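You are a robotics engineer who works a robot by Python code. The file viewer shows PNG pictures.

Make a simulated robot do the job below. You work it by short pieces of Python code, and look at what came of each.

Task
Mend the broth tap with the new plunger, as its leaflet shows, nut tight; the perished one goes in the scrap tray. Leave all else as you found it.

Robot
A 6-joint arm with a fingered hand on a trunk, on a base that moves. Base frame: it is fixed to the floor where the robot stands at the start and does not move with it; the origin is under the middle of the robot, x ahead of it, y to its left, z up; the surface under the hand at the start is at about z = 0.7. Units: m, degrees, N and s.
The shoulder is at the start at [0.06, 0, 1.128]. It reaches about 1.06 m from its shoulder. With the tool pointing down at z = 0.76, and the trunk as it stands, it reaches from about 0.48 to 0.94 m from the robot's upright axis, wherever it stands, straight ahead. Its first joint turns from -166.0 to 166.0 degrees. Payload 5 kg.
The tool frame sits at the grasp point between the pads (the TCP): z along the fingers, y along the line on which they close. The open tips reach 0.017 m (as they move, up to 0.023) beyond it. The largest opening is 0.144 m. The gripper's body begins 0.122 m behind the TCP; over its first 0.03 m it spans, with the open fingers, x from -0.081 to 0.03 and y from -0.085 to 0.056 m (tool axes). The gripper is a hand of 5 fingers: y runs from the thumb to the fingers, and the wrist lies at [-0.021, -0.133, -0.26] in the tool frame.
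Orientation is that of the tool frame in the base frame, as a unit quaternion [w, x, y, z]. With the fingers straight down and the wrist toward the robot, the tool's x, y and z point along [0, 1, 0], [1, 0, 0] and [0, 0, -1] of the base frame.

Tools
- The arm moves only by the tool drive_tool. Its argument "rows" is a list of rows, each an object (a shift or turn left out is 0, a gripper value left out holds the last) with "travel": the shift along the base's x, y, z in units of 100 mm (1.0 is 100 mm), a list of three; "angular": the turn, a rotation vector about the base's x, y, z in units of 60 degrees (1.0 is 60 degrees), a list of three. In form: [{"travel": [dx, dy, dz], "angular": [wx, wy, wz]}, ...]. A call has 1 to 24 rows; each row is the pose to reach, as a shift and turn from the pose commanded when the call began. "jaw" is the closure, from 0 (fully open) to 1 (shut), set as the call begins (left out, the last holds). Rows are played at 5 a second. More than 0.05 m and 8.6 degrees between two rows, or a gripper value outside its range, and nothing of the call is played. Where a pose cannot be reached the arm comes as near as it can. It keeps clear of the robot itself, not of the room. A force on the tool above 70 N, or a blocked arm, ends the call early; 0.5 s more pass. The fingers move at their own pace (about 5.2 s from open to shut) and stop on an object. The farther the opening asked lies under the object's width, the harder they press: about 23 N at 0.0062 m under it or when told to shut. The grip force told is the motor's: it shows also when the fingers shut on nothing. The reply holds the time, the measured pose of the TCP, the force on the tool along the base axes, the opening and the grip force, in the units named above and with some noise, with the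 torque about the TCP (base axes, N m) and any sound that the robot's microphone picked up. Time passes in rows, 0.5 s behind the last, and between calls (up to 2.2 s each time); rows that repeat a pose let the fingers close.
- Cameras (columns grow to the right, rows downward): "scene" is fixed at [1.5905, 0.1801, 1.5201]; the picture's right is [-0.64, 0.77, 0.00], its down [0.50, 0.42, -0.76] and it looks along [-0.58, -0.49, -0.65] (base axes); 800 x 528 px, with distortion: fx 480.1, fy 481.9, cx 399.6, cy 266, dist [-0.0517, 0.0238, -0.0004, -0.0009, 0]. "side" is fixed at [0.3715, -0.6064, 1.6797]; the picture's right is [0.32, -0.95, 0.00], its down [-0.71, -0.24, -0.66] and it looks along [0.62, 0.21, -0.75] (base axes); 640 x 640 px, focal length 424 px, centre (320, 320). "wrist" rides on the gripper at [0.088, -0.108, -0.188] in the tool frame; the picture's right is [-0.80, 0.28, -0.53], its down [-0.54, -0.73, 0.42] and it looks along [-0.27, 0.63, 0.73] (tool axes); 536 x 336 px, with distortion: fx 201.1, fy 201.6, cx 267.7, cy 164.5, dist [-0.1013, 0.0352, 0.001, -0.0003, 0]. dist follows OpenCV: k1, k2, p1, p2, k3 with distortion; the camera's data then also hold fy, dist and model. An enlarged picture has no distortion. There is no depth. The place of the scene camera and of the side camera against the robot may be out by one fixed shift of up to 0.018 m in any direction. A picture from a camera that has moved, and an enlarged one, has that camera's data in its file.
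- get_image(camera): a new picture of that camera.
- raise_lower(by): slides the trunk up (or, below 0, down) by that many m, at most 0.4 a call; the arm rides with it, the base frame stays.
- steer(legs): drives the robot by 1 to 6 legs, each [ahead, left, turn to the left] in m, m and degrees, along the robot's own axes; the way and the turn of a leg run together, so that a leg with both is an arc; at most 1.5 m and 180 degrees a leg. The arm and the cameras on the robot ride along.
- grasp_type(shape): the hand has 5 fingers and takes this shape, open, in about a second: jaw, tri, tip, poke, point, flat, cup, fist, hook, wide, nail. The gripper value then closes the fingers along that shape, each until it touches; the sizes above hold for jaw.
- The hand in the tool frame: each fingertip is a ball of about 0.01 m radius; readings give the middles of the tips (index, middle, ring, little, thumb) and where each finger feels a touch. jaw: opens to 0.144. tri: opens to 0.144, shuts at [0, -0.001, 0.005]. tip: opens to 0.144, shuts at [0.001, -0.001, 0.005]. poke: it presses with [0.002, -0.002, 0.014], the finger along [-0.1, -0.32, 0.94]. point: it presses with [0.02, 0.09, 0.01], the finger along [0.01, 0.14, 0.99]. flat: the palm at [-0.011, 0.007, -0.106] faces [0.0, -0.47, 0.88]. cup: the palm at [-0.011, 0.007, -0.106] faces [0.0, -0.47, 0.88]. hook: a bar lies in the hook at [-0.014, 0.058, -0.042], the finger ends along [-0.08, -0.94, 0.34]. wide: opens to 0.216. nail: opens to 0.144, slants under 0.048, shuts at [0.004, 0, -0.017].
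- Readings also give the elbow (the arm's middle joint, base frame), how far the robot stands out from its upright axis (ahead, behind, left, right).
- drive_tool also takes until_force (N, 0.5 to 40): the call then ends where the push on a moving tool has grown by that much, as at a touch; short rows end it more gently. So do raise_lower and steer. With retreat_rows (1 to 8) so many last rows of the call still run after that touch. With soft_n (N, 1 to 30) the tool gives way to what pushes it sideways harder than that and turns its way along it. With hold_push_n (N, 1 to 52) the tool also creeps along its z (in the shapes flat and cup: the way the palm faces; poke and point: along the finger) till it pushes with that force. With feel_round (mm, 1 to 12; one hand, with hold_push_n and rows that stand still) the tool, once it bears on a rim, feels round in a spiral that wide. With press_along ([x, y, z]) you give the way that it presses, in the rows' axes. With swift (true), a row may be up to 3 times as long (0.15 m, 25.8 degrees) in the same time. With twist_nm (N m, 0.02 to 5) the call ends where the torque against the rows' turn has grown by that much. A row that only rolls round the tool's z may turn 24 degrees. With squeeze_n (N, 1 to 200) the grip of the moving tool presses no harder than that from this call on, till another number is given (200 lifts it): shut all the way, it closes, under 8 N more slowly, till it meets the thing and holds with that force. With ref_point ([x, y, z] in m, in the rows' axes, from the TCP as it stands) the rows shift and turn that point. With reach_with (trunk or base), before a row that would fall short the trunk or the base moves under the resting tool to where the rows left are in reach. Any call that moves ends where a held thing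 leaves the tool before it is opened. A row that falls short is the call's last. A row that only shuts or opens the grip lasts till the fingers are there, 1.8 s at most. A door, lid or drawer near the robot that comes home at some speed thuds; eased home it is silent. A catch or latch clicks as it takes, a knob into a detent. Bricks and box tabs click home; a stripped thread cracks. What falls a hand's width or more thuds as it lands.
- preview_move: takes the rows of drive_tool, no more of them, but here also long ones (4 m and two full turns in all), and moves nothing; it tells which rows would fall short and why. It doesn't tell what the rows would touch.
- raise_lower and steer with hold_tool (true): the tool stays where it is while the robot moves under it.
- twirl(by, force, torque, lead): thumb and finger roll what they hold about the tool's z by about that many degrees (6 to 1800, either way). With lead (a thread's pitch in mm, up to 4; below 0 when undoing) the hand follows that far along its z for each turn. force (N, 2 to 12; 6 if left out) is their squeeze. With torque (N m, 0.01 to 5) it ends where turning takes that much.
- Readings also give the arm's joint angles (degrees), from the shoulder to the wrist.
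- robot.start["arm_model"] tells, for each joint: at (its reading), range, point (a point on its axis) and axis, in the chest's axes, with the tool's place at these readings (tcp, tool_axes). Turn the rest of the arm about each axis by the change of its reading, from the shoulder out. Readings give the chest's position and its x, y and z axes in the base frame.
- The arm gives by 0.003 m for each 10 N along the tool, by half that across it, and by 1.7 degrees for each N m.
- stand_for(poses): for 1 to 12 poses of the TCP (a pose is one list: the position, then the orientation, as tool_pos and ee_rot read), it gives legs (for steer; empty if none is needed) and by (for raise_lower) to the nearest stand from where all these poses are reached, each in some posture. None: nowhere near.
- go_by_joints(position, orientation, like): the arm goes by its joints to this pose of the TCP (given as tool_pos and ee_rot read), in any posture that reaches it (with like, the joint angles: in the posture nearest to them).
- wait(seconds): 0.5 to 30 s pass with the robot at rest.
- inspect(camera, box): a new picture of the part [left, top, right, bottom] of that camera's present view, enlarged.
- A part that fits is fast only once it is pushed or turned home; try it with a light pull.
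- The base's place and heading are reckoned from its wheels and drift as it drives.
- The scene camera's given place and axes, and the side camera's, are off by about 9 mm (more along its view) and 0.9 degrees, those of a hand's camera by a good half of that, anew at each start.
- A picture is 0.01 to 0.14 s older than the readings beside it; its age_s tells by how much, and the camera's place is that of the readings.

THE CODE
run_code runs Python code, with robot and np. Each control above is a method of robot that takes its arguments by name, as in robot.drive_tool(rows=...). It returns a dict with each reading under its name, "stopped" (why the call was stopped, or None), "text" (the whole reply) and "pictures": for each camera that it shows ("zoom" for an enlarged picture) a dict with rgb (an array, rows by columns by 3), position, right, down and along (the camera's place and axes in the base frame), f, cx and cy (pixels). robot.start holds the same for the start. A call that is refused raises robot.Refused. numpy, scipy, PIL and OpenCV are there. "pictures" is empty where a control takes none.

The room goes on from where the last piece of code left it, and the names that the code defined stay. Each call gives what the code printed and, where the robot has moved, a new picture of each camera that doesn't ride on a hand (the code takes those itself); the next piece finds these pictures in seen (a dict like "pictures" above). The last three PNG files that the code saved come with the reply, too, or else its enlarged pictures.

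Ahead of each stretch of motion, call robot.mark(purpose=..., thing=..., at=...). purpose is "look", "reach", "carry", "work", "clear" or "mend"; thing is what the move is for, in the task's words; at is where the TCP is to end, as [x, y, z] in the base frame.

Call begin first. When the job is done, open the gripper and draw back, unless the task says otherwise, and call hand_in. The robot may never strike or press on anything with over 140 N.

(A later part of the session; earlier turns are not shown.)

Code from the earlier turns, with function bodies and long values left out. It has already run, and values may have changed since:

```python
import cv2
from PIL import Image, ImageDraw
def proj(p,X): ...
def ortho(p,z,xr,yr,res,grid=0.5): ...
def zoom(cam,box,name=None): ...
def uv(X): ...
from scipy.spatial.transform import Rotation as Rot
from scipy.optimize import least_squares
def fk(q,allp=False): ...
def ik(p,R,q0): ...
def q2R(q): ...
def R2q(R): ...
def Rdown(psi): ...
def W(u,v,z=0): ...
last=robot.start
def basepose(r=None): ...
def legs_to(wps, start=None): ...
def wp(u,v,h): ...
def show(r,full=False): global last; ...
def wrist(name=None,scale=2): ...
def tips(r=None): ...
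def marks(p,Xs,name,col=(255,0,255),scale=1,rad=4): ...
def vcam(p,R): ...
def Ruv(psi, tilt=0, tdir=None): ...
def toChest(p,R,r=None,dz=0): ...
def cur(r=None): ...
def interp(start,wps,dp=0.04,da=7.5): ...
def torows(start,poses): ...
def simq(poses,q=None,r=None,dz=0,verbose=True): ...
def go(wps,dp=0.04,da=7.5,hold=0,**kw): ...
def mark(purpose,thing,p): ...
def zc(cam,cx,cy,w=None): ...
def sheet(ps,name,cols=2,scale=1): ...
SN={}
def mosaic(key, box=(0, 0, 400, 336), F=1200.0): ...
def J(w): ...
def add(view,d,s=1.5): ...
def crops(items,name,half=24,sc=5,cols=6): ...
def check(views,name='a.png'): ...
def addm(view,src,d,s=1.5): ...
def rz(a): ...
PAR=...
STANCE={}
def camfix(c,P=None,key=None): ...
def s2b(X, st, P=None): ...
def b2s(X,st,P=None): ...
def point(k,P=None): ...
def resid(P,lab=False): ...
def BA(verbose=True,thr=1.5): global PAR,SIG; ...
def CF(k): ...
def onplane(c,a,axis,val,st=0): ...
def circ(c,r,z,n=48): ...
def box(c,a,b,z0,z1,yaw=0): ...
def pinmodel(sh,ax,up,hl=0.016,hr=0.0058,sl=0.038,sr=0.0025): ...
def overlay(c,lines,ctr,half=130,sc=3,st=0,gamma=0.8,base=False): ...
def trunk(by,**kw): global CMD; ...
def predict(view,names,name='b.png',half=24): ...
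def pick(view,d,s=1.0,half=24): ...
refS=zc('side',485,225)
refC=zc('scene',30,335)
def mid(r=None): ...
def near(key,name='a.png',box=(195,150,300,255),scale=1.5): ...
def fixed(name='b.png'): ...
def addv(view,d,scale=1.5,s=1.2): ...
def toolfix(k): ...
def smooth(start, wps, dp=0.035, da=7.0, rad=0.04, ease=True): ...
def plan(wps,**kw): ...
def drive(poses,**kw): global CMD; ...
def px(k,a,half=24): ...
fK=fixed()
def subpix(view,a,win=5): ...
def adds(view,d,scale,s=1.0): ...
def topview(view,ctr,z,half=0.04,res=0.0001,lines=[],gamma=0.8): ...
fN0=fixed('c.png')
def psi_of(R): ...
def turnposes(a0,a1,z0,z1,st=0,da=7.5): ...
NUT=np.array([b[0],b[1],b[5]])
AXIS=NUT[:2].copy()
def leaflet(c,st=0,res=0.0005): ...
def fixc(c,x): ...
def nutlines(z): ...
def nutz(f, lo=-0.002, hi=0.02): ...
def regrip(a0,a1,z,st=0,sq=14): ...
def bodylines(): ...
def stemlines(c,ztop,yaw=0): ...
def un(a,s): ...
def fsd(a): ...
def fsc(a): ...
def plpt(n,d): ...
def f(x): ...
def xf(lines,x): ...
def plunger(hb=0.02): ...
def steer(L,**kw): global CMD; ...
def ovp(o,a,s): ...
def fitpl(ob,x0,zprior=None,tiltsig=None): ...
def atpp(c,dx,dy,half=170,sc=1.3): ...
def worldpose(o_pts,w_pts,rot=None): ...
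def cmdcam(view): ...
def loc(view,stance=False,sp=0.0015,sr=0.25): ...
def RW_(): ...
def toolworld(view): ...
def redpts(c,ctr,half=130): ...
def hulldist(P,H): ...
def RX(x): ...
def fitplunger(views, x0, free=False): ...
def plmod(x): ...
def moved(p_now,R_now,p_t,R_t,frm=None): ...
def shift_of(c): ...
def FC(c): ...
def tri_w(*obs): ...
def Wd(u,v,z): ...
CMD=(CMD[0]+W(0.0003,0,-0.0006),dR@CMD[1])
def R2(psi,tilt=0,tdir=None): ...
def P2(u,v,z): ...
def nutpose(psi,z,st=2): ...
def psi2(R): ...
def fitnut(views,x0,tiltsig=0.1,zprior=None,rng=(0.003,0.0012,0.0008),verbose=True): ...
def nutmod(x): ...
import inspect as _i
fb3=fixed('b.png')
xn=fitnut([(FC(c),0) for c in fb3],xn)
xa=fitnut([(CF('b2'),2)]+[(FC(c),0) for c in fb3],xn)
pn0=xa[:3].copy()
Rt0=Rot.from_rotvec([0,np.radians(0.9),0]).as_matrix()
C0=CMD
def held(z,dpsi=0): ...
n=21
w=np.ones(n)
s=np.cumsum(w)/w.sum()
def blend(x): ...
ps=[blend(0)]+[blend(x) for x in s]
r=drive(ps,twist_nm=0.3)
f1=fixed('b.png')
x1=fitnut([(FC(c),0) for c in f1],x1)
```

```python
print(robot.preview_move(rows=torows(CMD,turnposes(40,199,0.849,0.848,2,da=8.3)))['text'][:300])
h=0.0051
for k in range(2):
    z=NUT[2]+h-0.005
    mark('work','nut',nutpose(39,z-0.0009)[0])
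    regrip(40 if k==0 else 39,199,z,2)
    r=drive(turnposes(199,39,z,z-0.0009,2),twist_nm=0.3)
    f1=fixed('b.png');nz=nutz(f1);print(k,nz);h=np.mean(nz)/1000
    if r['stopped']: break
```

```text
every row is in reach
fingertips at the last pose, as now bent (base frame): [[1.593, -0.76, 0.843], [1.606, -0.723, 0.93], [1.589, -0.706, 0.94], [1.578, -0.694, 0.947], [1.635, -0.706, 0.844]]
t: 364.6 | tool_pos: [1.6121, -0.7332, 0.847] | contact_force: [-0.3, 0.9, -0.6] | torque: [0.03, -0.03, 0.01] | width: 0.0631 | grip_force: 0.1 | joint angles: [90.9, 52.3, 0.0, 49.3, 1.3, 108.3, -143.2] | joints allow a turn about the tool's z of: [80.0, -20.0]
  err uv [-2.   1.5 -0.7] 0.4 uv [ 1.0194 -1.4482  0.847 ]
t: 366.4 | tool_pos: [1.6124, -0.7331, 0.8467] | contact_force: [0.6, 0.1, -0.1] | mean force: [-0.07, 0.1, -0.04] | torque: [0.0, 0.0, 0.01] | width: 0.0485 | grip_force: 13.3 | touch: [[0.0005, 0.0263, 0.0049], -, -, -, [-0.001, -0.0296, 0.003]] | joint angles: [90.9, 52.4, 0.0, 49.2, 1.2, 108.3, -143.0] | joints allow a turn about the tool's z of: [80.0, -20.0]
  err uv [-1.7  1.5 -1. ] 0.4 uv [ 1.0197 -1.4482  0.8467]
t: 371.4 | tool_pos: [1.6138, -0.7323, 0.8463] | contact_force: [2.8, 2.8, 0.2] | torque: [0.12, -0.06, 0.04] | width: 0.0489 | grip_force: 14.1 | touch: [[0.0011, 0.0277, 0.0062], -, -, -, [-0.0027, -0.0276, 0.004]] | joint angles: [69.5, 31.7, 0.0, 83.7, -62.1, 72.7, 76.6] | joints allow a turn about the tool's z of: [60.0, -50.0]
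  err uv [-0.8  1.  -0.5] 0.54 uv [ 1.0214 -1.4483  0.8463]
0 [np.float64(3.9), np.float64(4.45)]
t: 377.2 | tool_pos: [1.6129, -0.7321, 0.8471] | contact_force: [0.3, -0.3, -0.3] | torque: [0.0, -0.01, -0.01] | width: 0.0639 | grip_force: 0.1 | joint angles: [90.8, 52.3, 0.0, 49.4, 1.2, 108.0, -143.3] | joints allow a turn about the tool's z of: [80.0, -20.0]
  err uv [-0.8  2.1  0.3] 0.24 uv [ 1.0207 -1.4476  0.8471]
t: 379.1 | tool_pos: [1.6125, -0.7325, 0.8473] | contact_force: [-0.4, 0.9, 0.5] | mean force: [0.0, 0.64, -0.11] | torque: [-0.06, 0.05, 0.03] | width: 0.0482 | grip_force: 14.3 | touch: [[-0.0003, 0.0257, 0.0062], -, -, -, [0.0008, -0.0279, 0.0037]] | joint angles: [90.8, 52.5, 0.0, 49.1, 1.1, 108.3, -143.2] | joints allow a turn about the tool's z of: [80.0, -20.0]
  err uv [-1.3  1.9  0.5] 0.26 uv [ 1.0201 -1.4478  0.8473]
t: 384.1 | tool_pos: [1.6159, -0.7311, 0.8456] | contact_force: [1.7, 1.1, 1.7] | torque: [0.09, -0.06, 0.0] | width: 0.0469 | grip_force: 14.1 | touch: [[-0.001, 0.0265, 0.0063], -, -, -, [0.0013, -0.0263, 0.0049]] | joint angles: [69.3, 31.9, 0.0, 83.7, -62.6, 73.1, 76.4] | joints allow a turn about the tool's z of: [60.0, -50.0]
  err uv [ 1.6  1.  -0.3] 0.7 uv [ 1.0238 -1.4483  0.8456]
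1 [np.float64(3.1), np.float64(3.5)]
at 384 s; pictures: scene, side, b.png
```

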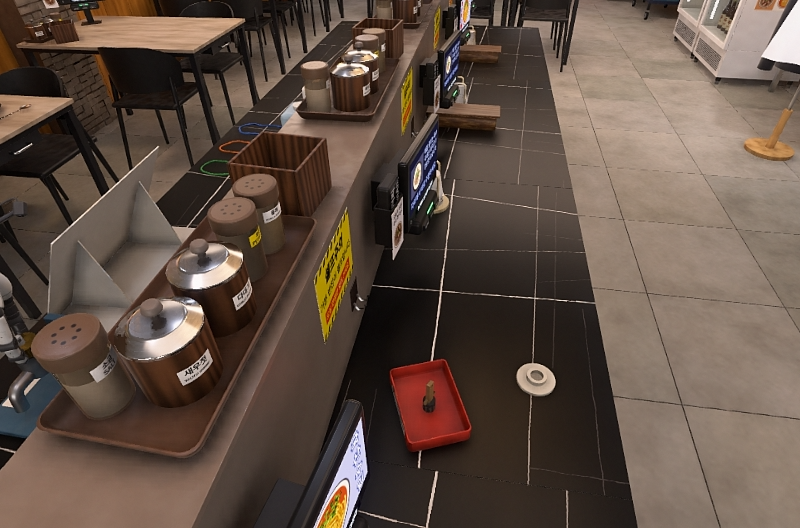

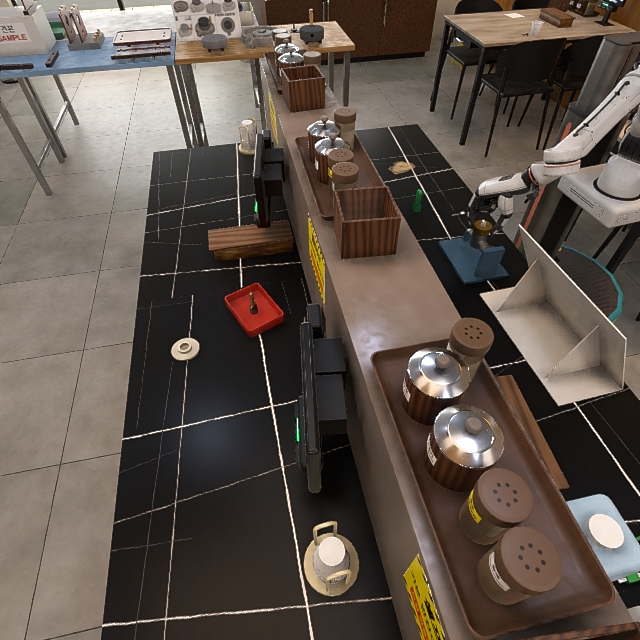

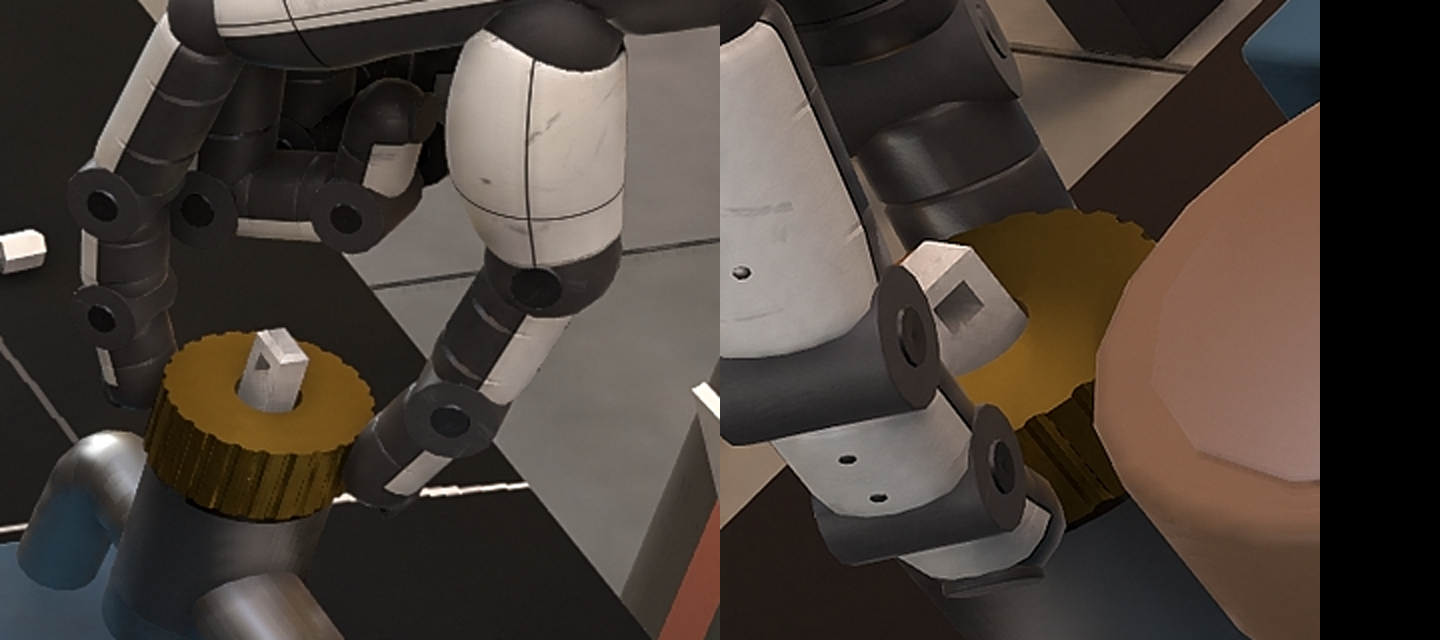

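```python
for k in range(3):
    z=NUT[2]+h-0.005
    mark('work','nut',nutpose(39,z-0.0009)[0])
    regrip(39,199,z,2)
    r=drive(turnposes(199,39,z,z-0.0009,2),twist_nm=0.3)
    f1=fixed('b.png');nz=nutz(f1);print(k,nz);h=np.mean(nz)/1000
    if r['stopped']: break
```

```text
t: 389.9 | tool_pos: [1.6123, -0.7327, 0.8451] | contact_force: [-0.7, 0.2, 0.2] | torque: [0.0, -0.01, 0.02] | width: 0.0645 | grip_force: 0.1 | joint angles: [90.9, 52.2, 0.0, 49.8, 1.5, 107.7, -143.0] | joints allow a turn about the tool's z of: [80.0, -20.0]
  err uv [-1.6  1.9 -0.8] 0.48 uv [ 1.0199 -1.4478  0.8451]
t: 391.9 | tool_pos: [1.6125, -0.7327, 0.8452] | contact_force: [0.0, 0.3, -0.7] | mean force: [0.3, 0.46, 0.12] | torque: [-0.01, 0.01, 0.01] | width: 0.0462 | grip_force: 14.0 | touch: [[0.0004, 0.0254, 0.0055], -, -, -, [0.0005, -0.0266, 0.0039]] | joint angles: [90.9, 52.3, 0.0, 49.6, 1.5, 107.9, -143.0] | joints allow a turn about the tool's z of: [80.0, -20.0]
  err uv [-1.4  1.8 -0.7] 0.46 uv [ 1.02   -1.4479  0.8452]
t: 396.9 | tool_pos: [1.6122, -0.7324, 0.8446] | contact_force: [1.8, 4.0, 0.3] | torque: [0.04, 0.0, 0.06] | width: 0.0441 | grip_force: 13.9 | touch: [[0.0, 0.0269, 0.0066], -, -, -, [0.0007, -0.0259, 0.0046]] | joint angles: [69.4, 31.9, 0.0, 83.7, -62.0, 72.7, 76.8] | joints allow a turn about the tool's z of: [60.0, -50.0]
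  err uv [-2.2  1.8 -0.4] 0.72 uv [ 1.0199 -1.4475  0.8446]
0 [np.float64(2.2), np.float64(2.65)]
t: 403.1 | tool_pos: [1.6126, -0.7325, 0.8448] | contact_force: [0.0, 0.4, 0.6] | torque: [-0.04, 0.01, 0.01] | width: 0.0623 | grip_force: 0.1 | joint angles: [91.0, 52.5, 0.0, 49.5, 1.5, 108.1, -143.2] | joints allow a turn about the tool's z of: [80.0, -20.0]
  err uv [-1.2  1.9 -0.2] 0.66 uv [ 1.0202 -1.4478  0.8448]
t: 404.8 | tool_pos: [1.6136, -0.7323, 0.8445] | contact_force: [-0.6, -0.7, 0.7] | mean force: [-0.39, -0.1, -0.2] | torque: [0.0, 0.01, -0.03] | width: 0.0482 | grip_force: 14.3 | touch: [[0.0008, 0.0265, 0.006], -, -, -, [-0.0012, -0.0282, 0.0038]] | joint angles: [91.0, 52.5, 0.0, 49.5, 1.6, 108.0, -143.1] | joints allow a turn about the tool's z of: [80.0, -20.0]
  err uv [-0.3  1.6 -0.5] 0.71 uv [ 1.0212 -1.4482  0.8445]
t: 409.9 | tool_pos: [1.6132, -0.7313, 0.8433] | contact_force: [1.2, 2.5, -1.0] | torque: [0.02, -0.04, 0.03] | width: 0.0467 | grip_force: 13.7 | touch: [[0.0024, 0.0265, 0.0064], -, -, -, [-0.0012, -0.0278, 0.0044]] | joint angles: [69.4, 32.1, 0.0, 83.7, -62.4, 72.8, 76.5] | joints allow a turn about the tool's z of: [60.0, -50.0]
  err uv [-0.8  2.2 -0.8] 0.59 uv [ 1.0213 -1.4471  0.8433]
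1 [np.float64(1.25), np.float64(1.8)]
t: 415.8 | tool_pos: [1.6136, -0.7331, 0.8444] | contact_force: [-0.3, 0.0, -0.1] | torque: [-0.01, 0.0, 0.01] | width: 0.064 | grip_force: 0.0 | joint angles: [90.9, 52.1, 0.0, 50.2, 1.9, 107.2, -143.0] | joints allow a turn about the tool's z of: [80.0, -20.0]
  err uv [-0.7  0.9  0.3] 0.59 uv [ 1.0208 -1.4488  0.8444]
t: 417.7 | tool_pos: [1.6137, -0.7329, 0.8444] | contact_force: [0.0, 1.8, 0.1] | mean force: [0.33, 0.33, 0.03] | torque: [0.03, -0.02, -0.01] | width: 0.0482 | grip_force: 14.0 | touch: [[-0.0011, 0.0261, 0.005], -, -, -, [0.0008, -0.0274, 0.0037]] | joint angles: [90.8, 52.6, 0.0, 49.4, 1.3, 108.1, -143.4] | joints allow a turn about the tool's z of: [80.0, -20.0]
  err uv [-0.5  1.   0.3] 0.38 uv [ 1.021  -1.4487  0.8444]
t: 422.7 | tool_pos: [1.6139, -0.7317, 0.8427] | contact_force: [1.7, 3.7, -0.3] | torque: [0.04, -0.04, 0.06] | width: 0.0482 | grip_force: 14.3 | touch: [[-0.0004, 0.0279, 0.0071], -, -, -, [0.0016, -0.0266, 0.0042]] | joint angles: [69.5, 32.1, 0.0, 83.6, -61.9, 72.7, 76.4] | joints allow a turn about the tool's z of: [60.0, -50.0]
  err uv [-0.4  1.5 -0.5] 0.37 uv [ 1.0217 -1.4478  0.8427]
2 [np.float64(0.35), np.float64(0.9)]
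at 423 s; pictures: scene, side, b.png
```

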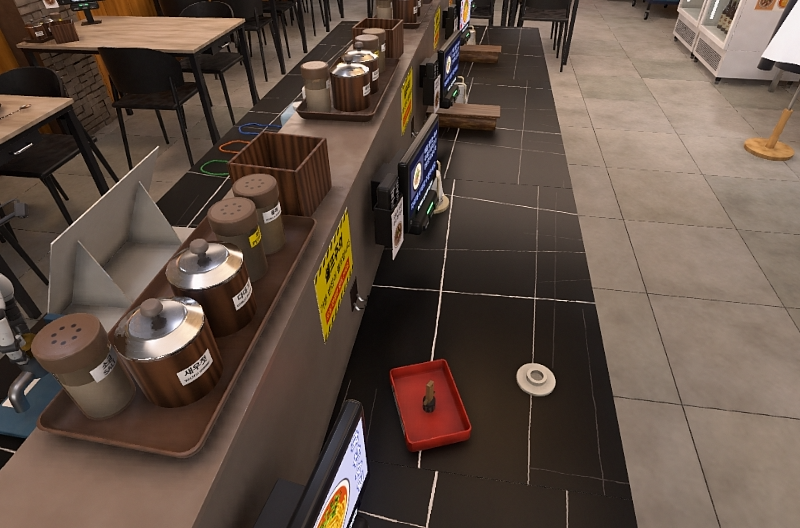

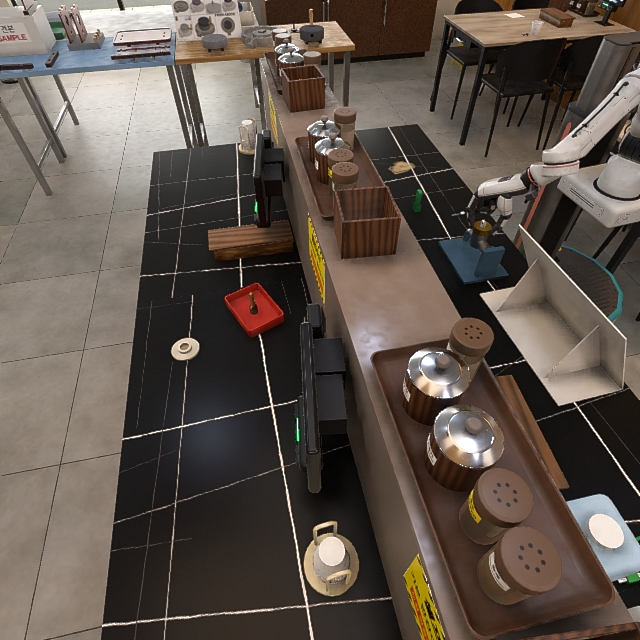

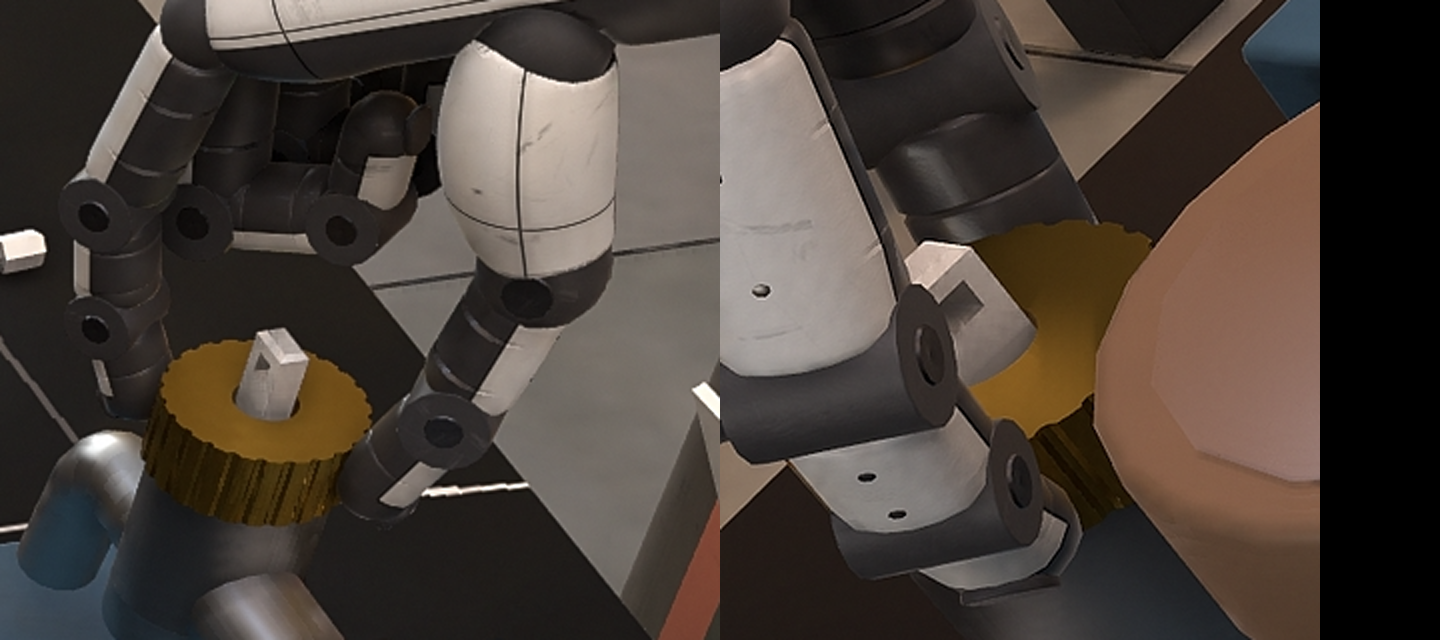

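```python
z=NUT[2]+h-0.005
mark('work','nut',nutpose(62,z-0.0007)[0])
regrip(39,199,z,2,sq=200)
an=[195,187,179,171,163,155,147,139,131,123,115,107,100,94,89,85,81.5,78,75,72,69,66,63.5,61]
r=drive([nutpose(a,z-0.002*(199-a)/360) for a in an],twist_nm=0.5)
print(r['text'][:400]);print('psi',psi2(CMD[1]),psi2(cur()[1]))
f1=fixed('b.png');nz=nutz(f1);print(nz)
```

```text
t: 428.5 | tool_pos: [1.6135, -0.7319, 0.8412] | contact_force: [-0.2, 0.3, -0.9] | torque: [-0.01, 0.0, -0.03] | width: 0.0638 | grip_force: 0.0 | joint angles: [90.8, 52.5, 0.0, 49.7, 1.4, 107.6, -143.4] | joints allow a turn about the tool's z of: [80.0, -20.0]
  err uv [-0.2  1.9 -2. ] 0.4 uv [ 1.0213 -1.4478  0.8412]
t: 430.6 | tool_pos: [1.6135, -0.7319, 0.8414] | contact_force: [-0.6, -1.7, -0.1] | mean force: [-0.64, -0.13, -0.18] | torque: [0.04, -0.01, -0.02] | width: 0.048 | grip_force: 22.5 | touch: [[0.0006, 0.0257, 0.0048], -, -, -, [-0.0002, -0.0272, 0.004]] | joint angles: [90.8, 52.6, 0.0, 49.5, 1.3, 107.7, -143.1] | joints allow a turn about the tool's z of: [80.0, -20.0]
  err uv [-0.2  1.9 -1.8] 0.06 uv [ 1.0213 -1.4478  0.8414]
t: 437.0 | tool_pos: [1.614, -0.7316, 0.8408] | contact_force: [0.1, 0.9, -0.3] | torque: [-0.02, 0.02, 0.45] | width: 0.0465 | grip_force: 23.2 | touch: [[-0.0001, 0.0264, 0.0055], -, -, -, [-0.0006, -0.0262, 0.0041]] | joint angles: [72.8, 25.5, 0.0, 93.9, -55.3, 50.1, 63.7] | joints allow a turn about the tool's z of: [80.0, -30.0] | stopped in row 24: the torque grew by the amount asked; the commanded pose is now the measured one
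  cmd reset to measured; err 0.0022 1.87 uv [ 1.0219 -1.4478  0.8408]
t: 437.0
tool_pos: [1.614, -0.7316, 0.8408]
ee_rot: [0.0, -0.047, 0.999, -0.001]
contact_force: [0.1, 0.9, -0.3]
torque: [-0.02, 0.02, 0.45]
width: 0.0465
grip_force: 23.2
shape: tip
fingertips: [[-0.0004, 0.0328, 0.0053], [-0.011, -0.0031, -0.0826], [-0.0345, -0.0064, -0.0923], [-0.052, -0.0078, -0.1001], [-0.0022, -0.0348, 0.0046]]
touch: [[-0.0001, 0.0264, 0.0055], -, -, -, [-0.0006, -0.0262, 0
psi 62.86893783084059 62.86893783084059
[np.float64(-0.4), np.float64(0.65)]
at 437 s; pictures: scene, side, b.png
```

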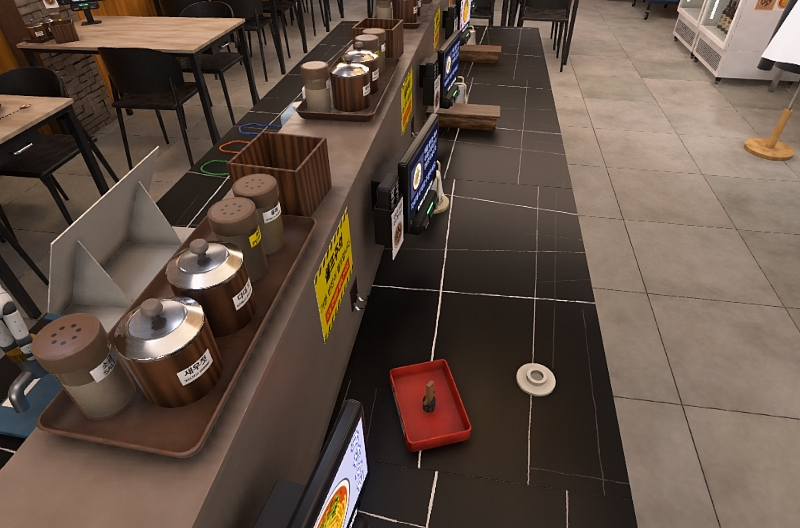

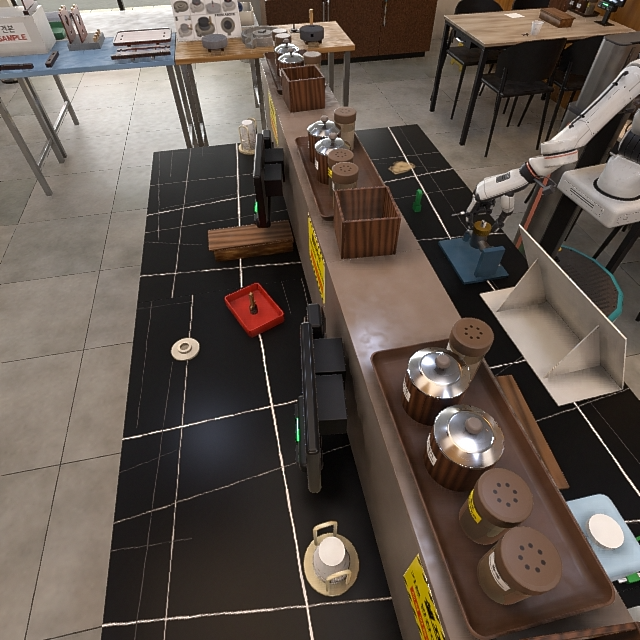

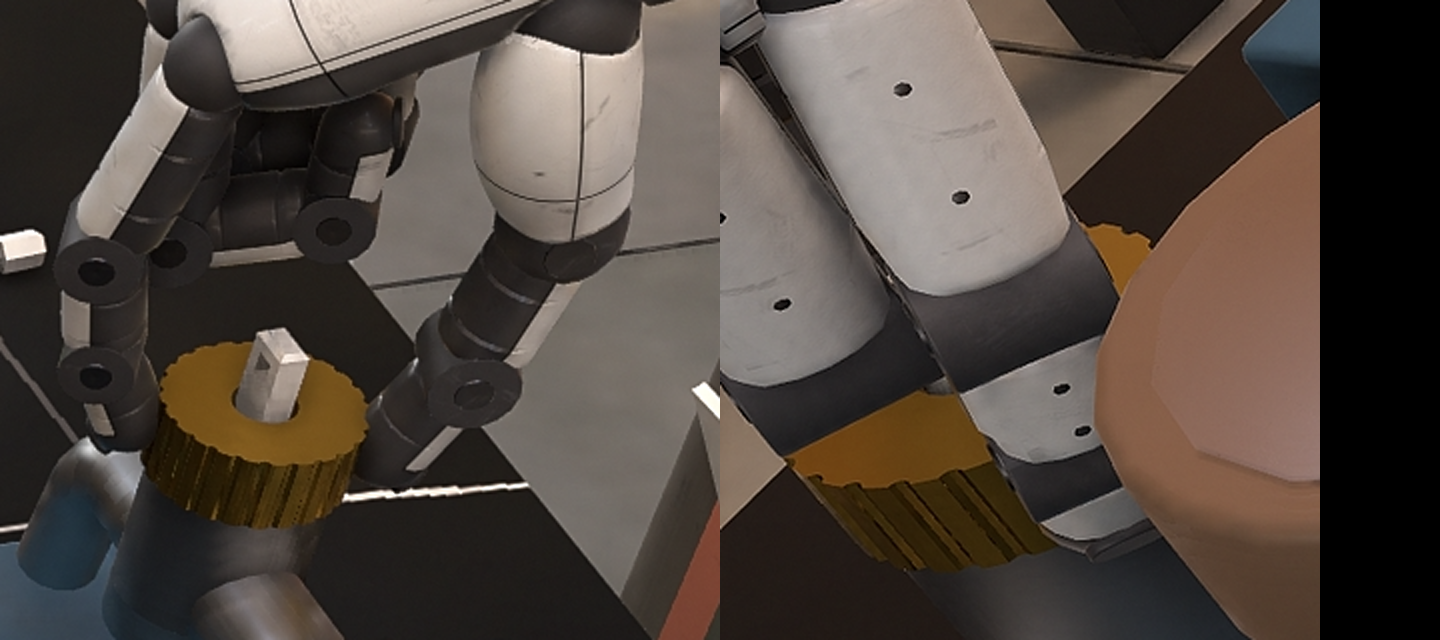

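```python
names=[k for k,v in globals().items() if isinstance(v,tuple) and len(v)==2 and isinstance(v[0],dict) and 'rgb' in v[0]]
print(names)
for k in names:
    try: print(k,nutz(globals()[k]))
    except Exception as e: print(k,e)
print(nutz((refS,refC)))
def unroll(c0,zs=(-0.018,0.0),r=0.0275):
    c=FC(c0);a=np.radians(np.arange(0,200,0.2));z=np.linspace(zs[1],zs[0],100)
    X=np.stack([np.broadcast_to(NUT[0]+r*np.cos(a),(100,len(a))),np.broadcast_to(NUT[1]+r*np.sin(a),(100,len(a))),np.broadcast_to(NUT[2]+z[:,None],(100,len(a)))],-1)
    m=proj(c,s2b(X.reshape(-1,3),0)).reshape(100,len(a),2).astype(np.float32);im=cv2.remap(c['rgb'],m[...,0],m[...,1],cv2.INTER_CUBIC);return (255*(im/255.)**0.55).astype(np.uint8)
sheet([unroll(refS),unroll(f1[0]),unroll(refC),unroll(f1[1])],'a.png',1,1.5)
```

```text
['fD', 'fE', 'fF', 'fJ', 'fK', 'fN0', 'fN', 'fP', 'fR', 'fS0', 'fS', 'f2', 'f3', 'f3b', 'f4', 'fb2', 'fb3', 'f1']
fD [np.float64(-0.15), np.float64(0.05)]
fE [np.float64(-0.2), np.float64(-0.0)]
fF [np.float64(-0.05), np.float64(-0.05)]
fJ [np.float64(-0.35), np.float64(-0.2)]
fK [np.float64(-0.2), np.float64(-0.05)]
fN0 [np.float64(-0.25), np.float64(-0.1)]
fN [np.float64(6.3), np.float64(7.05)]
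fP [np.float64(19.5), np.float64(17.9)]
fR [np.float64(3.75), np.float64(16.3)]
fS0 [np.float64(-2.0), np.float64(16.3)]
fS [np.float64(-2.0), np.float64(16.4)]
f2 [np.float64(8.1), np.float64(8.8)]
f3 [np.float64(18.4), np.float64(15.0)]
f3b [np.float64(-2.0), np.float64(15.0)]
f4 [np.float64(-2.0), np.float64(15.0)]
fb2 [np.float64(15.4), np.float64(15.9)]
fb3 [np.float64(15.4), np.float64(15.9)]
f1 [np.float64(-0.4), np.float64(0.65)]
[np.float64(-0.15), np.float64(-0.0)]
at 437 s; pictures: a.png
```

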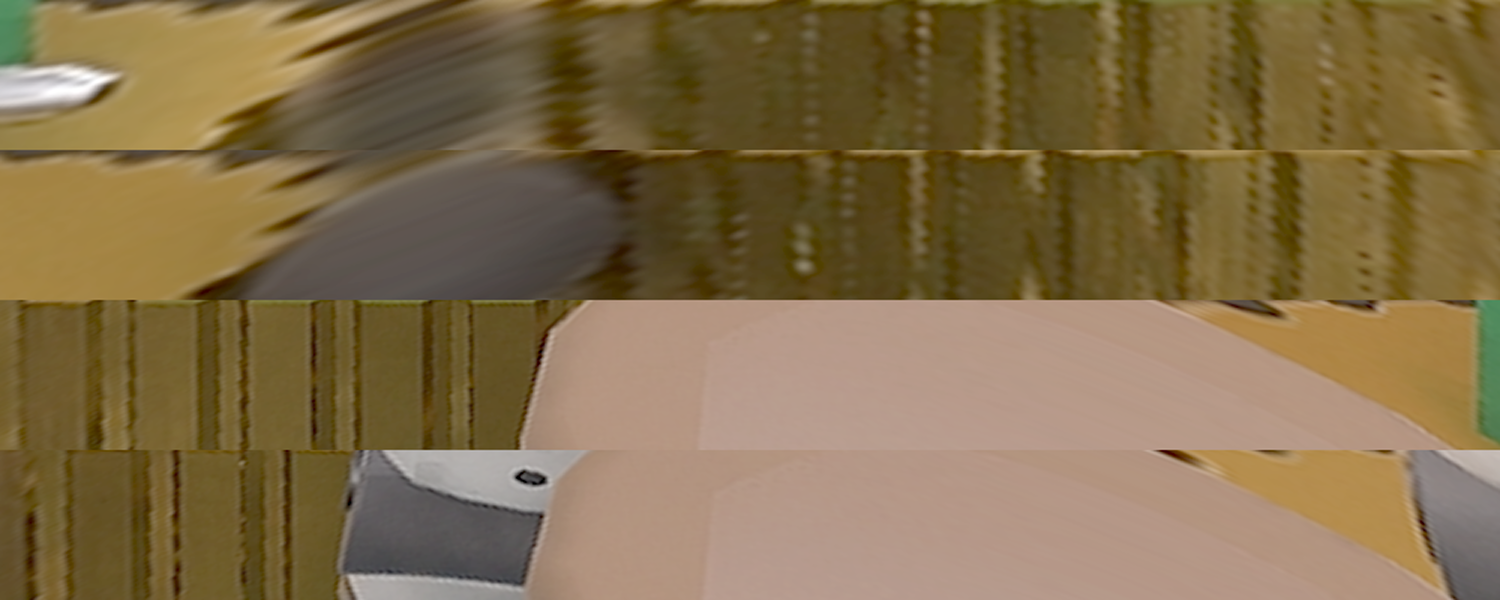

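```python
print('orig');xo=fitnut([(FC(c),0) for c in fN0],np.r_[NUT,0,0]);xo=fitnut([(FC(c),0) for c in fK],np.r_[NUT,0,0])
p0,R0=CMD
r=drive([(p0,Rot.from_rotvec([0,0,-np.radians(1.2*i)]).as_matrix()@R0) for i in range(1,13)],twist_nm=0.22)
print(r['text'][:420]);print('psi',psi2(CMD[1]),psi2(cur()[1]))
f1b=fixed('b.png');print(nutz(f1b))
sheet([unroll(refS),unroll(f1b[0]),unroll(refC),unroll(f1[1]),unroll(f1b[1])],'a.png',1,1.5)
```

```text
orig
nut top [ 0.9986 -1.4307  0.8475] rel axis mm [-0.07  0.05 -0.09] tilt [-0.06  0.41] [178, 61]
nut top [ 0.9987 -1.4309  0.8474] rel axis mm [-0.05 -0.07 -0.16] tilt [-0.06  0.45] [189, 177]
t: 438.6 | tool_pos: [1.613, -0.732, 0.8422] | contact_force: [0.5, 0.6, 0.0] | torque: [0.02, 0.02, 0.63] | width: 0.0459 | grip_force: 23.3 | touch: [[-0.001, 0.0259, 0.0045], -, -, -, [-0.0017, -0.0272, 0.0043]] | joint angles: [72.4, 26.0, 0.0, 93.0, -56.1, 52.3, 65.5] | joints allow a turn about the tool's z of: [80.0, -30.0] | stopped in row 4: the torque grew by the amount asked; the commanded pose is now the measured one
  cmd reset to measured; err 0.0018 11.65 uv [ 1.0208 -1.4476  0.8422]
t: 438.6
tool_pos: [1.613, -0.732, 0.8422]
ee_rot: [-0.002, -0.023, 1.0, -0.002]
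contact_force: [0.5, 0.6, 0.0]
torque: [0.02, 0.02, 0.63]
width: 0.0459
grip_force: 23.3
shape: tip
fingertips: [[-0.0004, 0.0328, 0.0053], [-0.011, -0.0031, -0.0826], [-0.0345, -0.0064, -0.0923], [-0.052, -0.0078, -0.1001], [-0.0014, -0.0354, 0.0043]]
touch: [[-0.001, 0.0259, 0.0045], -, -, -, [-0.0017, -0.0272, 0.0043]]
joint angles: [
psi 60.11730927647815 60.11730927647815
[np.float64(-0.4), np.float64(0.7)]
at 439 s; pictures: scene, side, b.png, a.png
```

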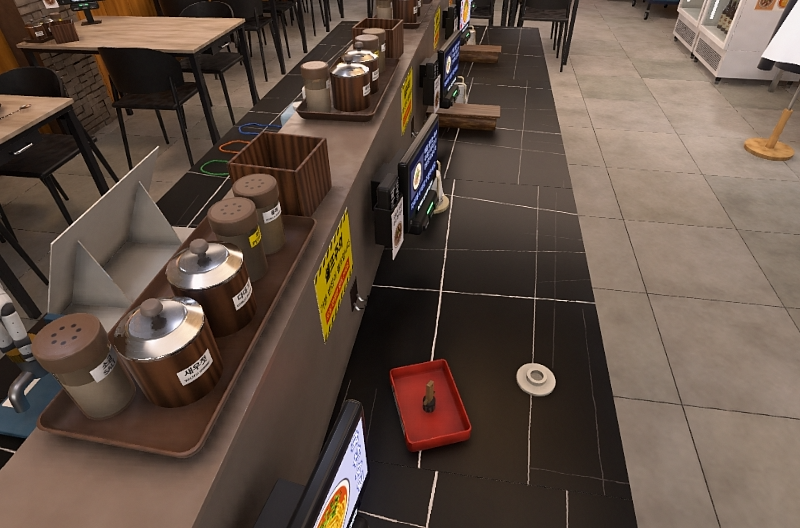

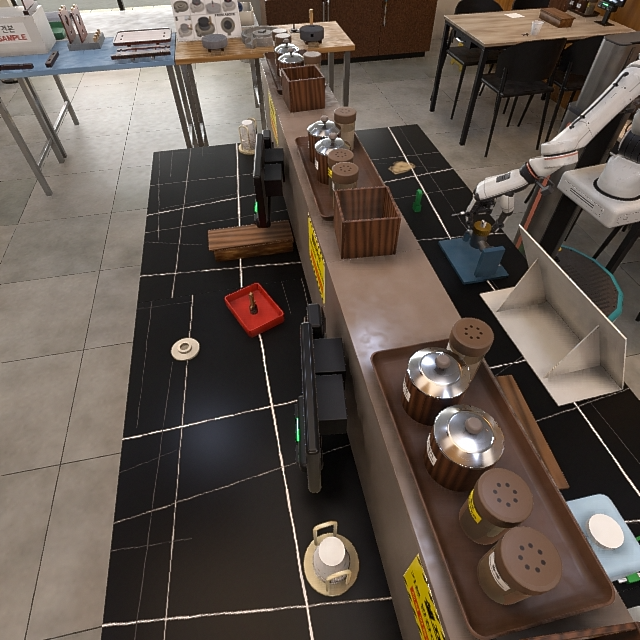

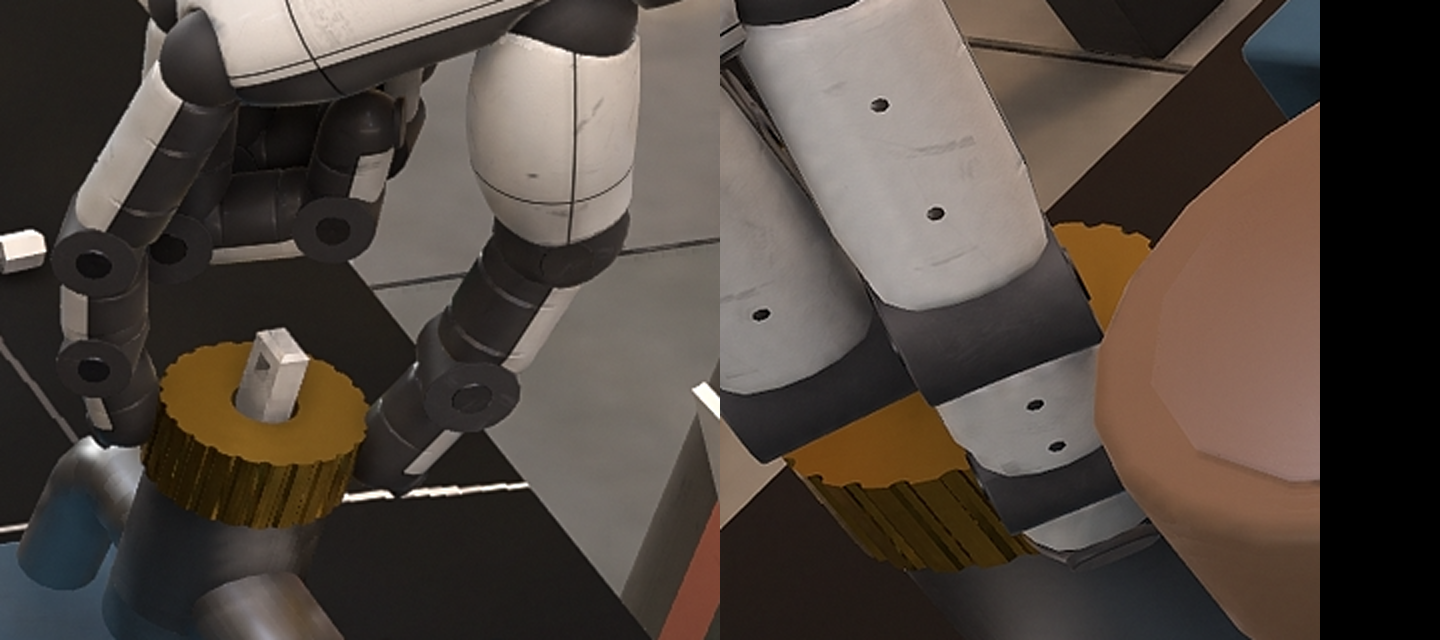

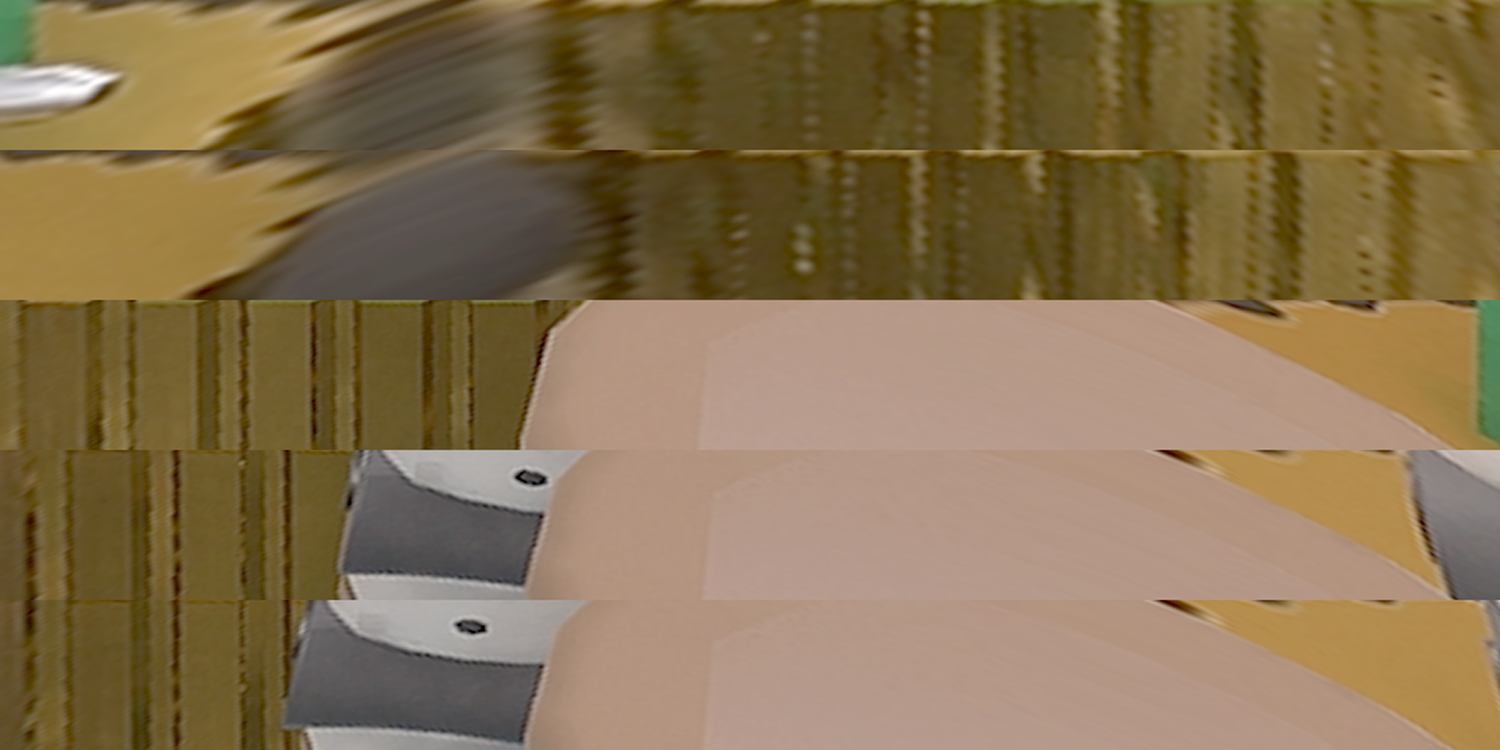

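```python
sL=zc('side',430,205)
print(PAR['blk']);print({k:np.round(point(k),4) for k in ['kb_mm','kb_pp','kt_mm','kt_pp']})
print(list(SN.keys()),STANCE)
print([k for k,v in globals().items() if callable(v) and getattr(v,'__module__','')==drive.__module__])
sheet([cv2.resize(sL['rgb'][180:440,170:570],None,fx=3,fy=3,interpolation=cv2.INTER_CUBIC)],'a.png',1)
sheet([cv2.resize(refS['rgb'][140:460,160:520],None,fx=2,fy=2,interpolation=cv2.INTER_CUBIC),cv2.resize(refC['rgb'][70:490,:300],None,fx=2,fy=2,interpolation=cv2.INTER_CUBIC)],'b.png')
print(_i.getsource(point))
```

```text
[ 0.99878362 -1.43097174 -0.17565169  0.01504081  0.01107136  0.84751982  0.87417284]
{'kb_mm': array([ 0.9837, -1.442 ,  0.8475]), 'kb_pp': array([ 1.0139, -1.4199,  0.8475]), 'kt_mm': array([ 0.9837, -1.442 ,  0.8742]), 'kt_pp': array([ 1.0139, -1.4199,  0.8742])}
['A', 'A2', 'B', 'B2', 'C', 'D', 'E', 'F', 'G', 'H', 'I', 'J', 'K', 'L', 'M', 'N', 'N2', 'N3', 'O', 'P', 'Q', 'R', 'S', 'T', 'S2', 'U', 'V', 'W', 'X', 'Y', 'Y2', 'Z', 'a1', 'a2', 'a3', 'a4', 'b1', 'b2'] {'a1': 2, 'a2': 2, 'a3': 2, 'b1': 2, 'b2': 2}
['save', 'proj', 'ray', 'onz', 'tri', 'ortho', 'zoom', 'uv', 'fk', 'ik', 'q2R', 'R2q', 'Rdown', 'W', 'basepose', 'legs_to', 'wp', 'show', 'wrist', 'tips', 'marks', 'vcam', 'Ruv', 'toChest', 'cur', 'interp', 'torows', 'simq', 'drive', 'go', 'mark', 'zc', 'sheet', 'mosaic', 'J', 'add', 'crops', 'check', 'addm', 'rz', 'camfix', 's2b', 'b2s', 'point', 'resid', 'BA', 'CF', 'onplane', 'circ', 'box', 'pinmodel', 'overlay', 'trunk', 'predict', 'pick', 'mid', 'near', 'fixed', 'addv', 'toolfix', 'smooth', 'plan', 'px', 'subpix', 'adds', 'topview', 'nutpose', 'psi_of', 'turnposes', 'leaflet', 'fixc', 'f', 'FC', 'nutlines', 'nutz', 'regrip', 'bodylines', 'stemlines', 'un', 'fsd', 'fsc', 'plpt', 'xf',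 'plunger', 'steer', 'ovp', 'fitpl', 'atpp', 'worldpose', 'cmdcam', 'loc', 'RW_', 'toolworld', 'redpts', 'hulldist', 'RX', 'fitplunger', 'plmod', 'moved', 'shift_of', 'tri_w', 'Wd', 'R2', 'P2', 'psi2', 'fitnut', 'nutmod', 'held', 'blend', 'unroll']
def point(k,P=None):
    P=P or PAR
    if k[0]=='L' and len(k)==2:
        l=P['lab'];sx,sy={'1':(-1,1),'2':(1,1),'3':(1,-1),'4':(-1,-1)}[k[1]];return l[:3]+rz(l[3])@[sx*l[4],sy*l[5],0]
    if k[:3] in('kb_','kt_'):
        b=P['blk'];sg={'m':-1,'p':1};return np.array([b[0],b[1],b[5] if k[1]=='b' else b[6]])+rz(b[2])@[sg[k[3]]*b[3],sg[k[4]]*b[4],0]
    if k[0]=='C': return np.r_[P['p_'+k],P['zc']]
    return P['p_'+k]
at 439 s; pictures: a.png, b.png
```

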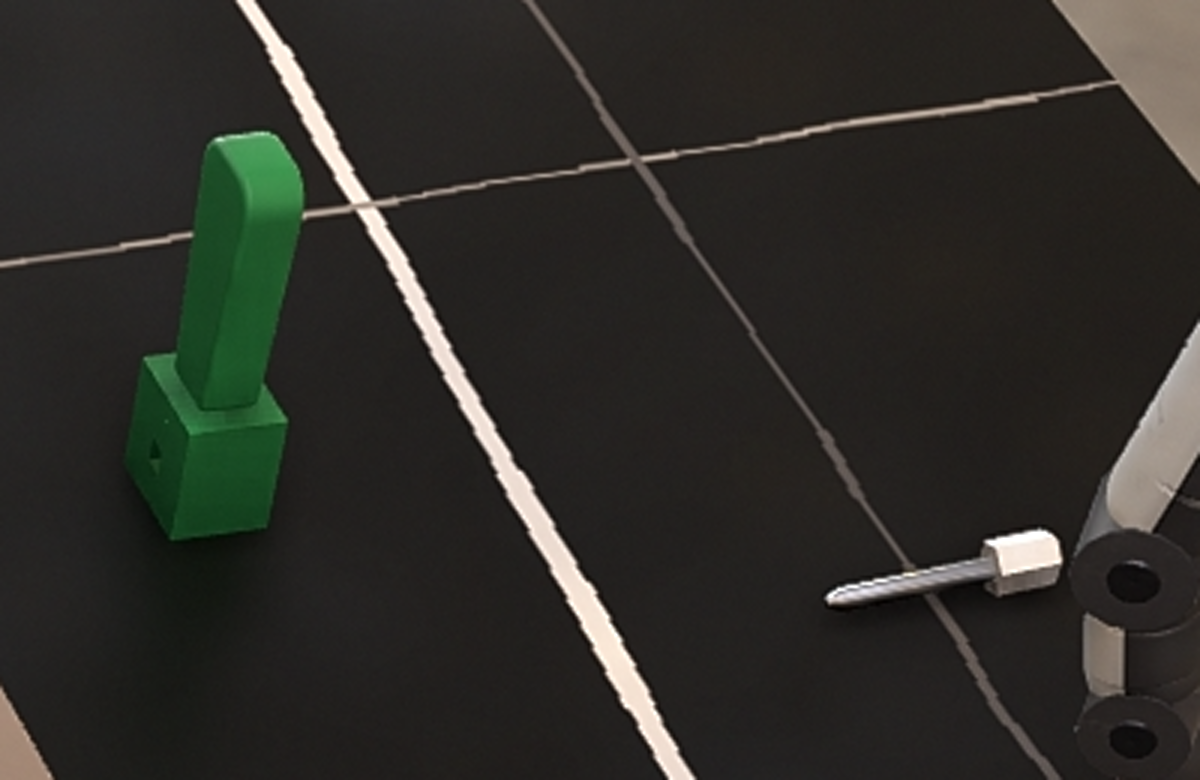

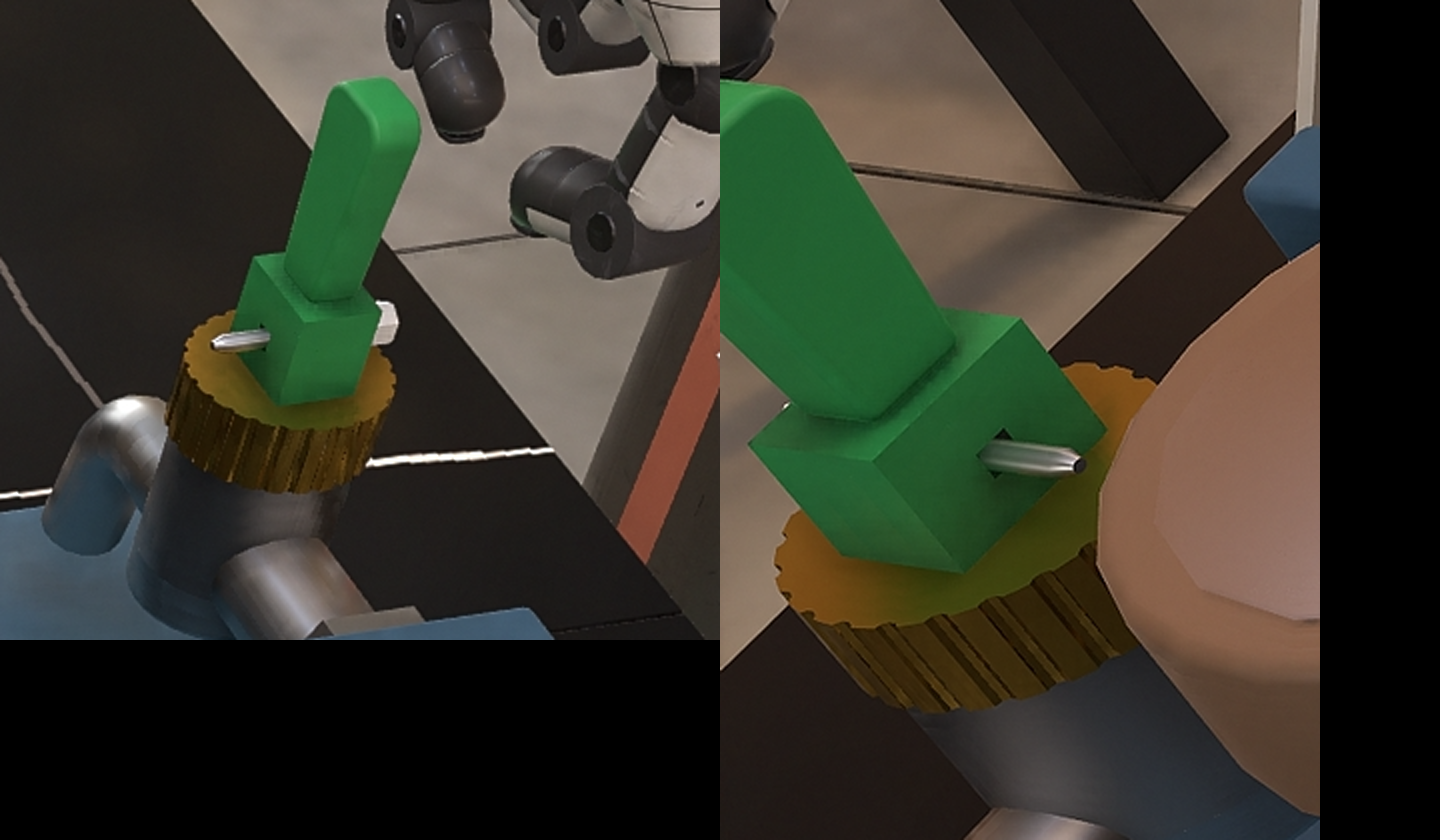

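```python
def blkpt(k):
    sg={'m':-1,'p':1};return np.array([sg[k[1]]*0.015,sg[k[2]]*0.011,0.0267 if k[0]=='t' else 0])
def fitblk(obs,x0,prior=None):
    # obs: (cam,st,key,pix); x=(u,v,z of the underside, rotvec)
    def f(x):
        R=Rot.from_rotvec(x[3:]).as_matrix();r=[proj(c,s2b(x[:3]+R@blkpt(k),st))-np.array(a) for c,st,k,a in obs]
        if prior is not None: r.append((x-np.array(x0))/np.array(prior))
        return np.concatenate(r)
    s=least_squares(f,np.array(x0,float),x_scale=[1e-3]*3+[.02]*3);sig=np.sqrt(np.diag(np.linalg.inv(s.jac.T@s.jac)))
    print('block',np.round(s.x[:3],4),'deg',np.round(np.degrees(s.x[3:]),2),'sig',np.round(sig[:3]*1000,2),np.round(np.degrees(sig[3:]),2),'res',np.round(s.fun[:2*len(obs)],1));return s.x
cL=FC(sL);pp=lambda x,y:((x+.5)/3-.5+170,(y+.5)/3-.5+180)
obL=[(cL,0,k,pp(*a)) for k,a in {'tmp':(190,433),'tmm':(287,421),'tpp':(144,358),'bmp':(173,540),'bmm':(267,528),'bpp':(126,462)}.items()]
xl=fitblk(obL,[1.329,-1.35,float(np.ravel(PAR['zc'])[0]),0,0,0],[1,1,1e-5,1e-4,1e-4,10])
print(PAR['zc'],{k:np.round(point(k),4) for k in ['Cx','Cg','Cw','Cge']})
print('crossings',onplane(cL,pp(363,207),2,0.701),onplane(cL,pp(635,160),2,0.701))
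print('pin tip',onplane(cL,pp(828,601),2,0.705),'head',onplane(cL,pp(1022,562),2,0.706))
ims=[]
for v in ['a1','H','I','K','L','M']:
    try: ims.append(topview(v,(1.30,-1.42),0.701,half=0.13,res=0.0005,lines=box(xl,0.015,0.011,0.701,0.701,np.degrees(xl[5]))))
    except Exception as e: print(v,e)
sheet(ims,'a.png',3)
```

```text
block [ 1.3294 -1.3525  0.7009] deg [-0.    0.   -0.58] sig [0.45 0.32 0.01] [0.01 0.01 1.1 ] res [ 0.3  0.5  0.2  0.4  0.  -0.2 -0.5 -0.2  0.1 -0.4 -0.1 -0.1]
[0.70092233] {'Cx': array([ 1.1357, -1.4106,  0.7009]), 'Cg': array([ 0.9356, -1.2644,  0.7009]), 'Cw': array([ 1.0371, -1.181 ,  0.7009]), 'Cge': array([ 1.1414, -1.4913,  0.7009])}
crossings [ 1.42801744 -1.42954424  0.701     ] [ 1.43236233 -1.49777511  0.701     ]
pin tip [ 1.25620586 -1.46841299  0.705     ] head [ 1.25897435 -1.51414701  0.706     ]
at 439 s; pictures: a.png
```

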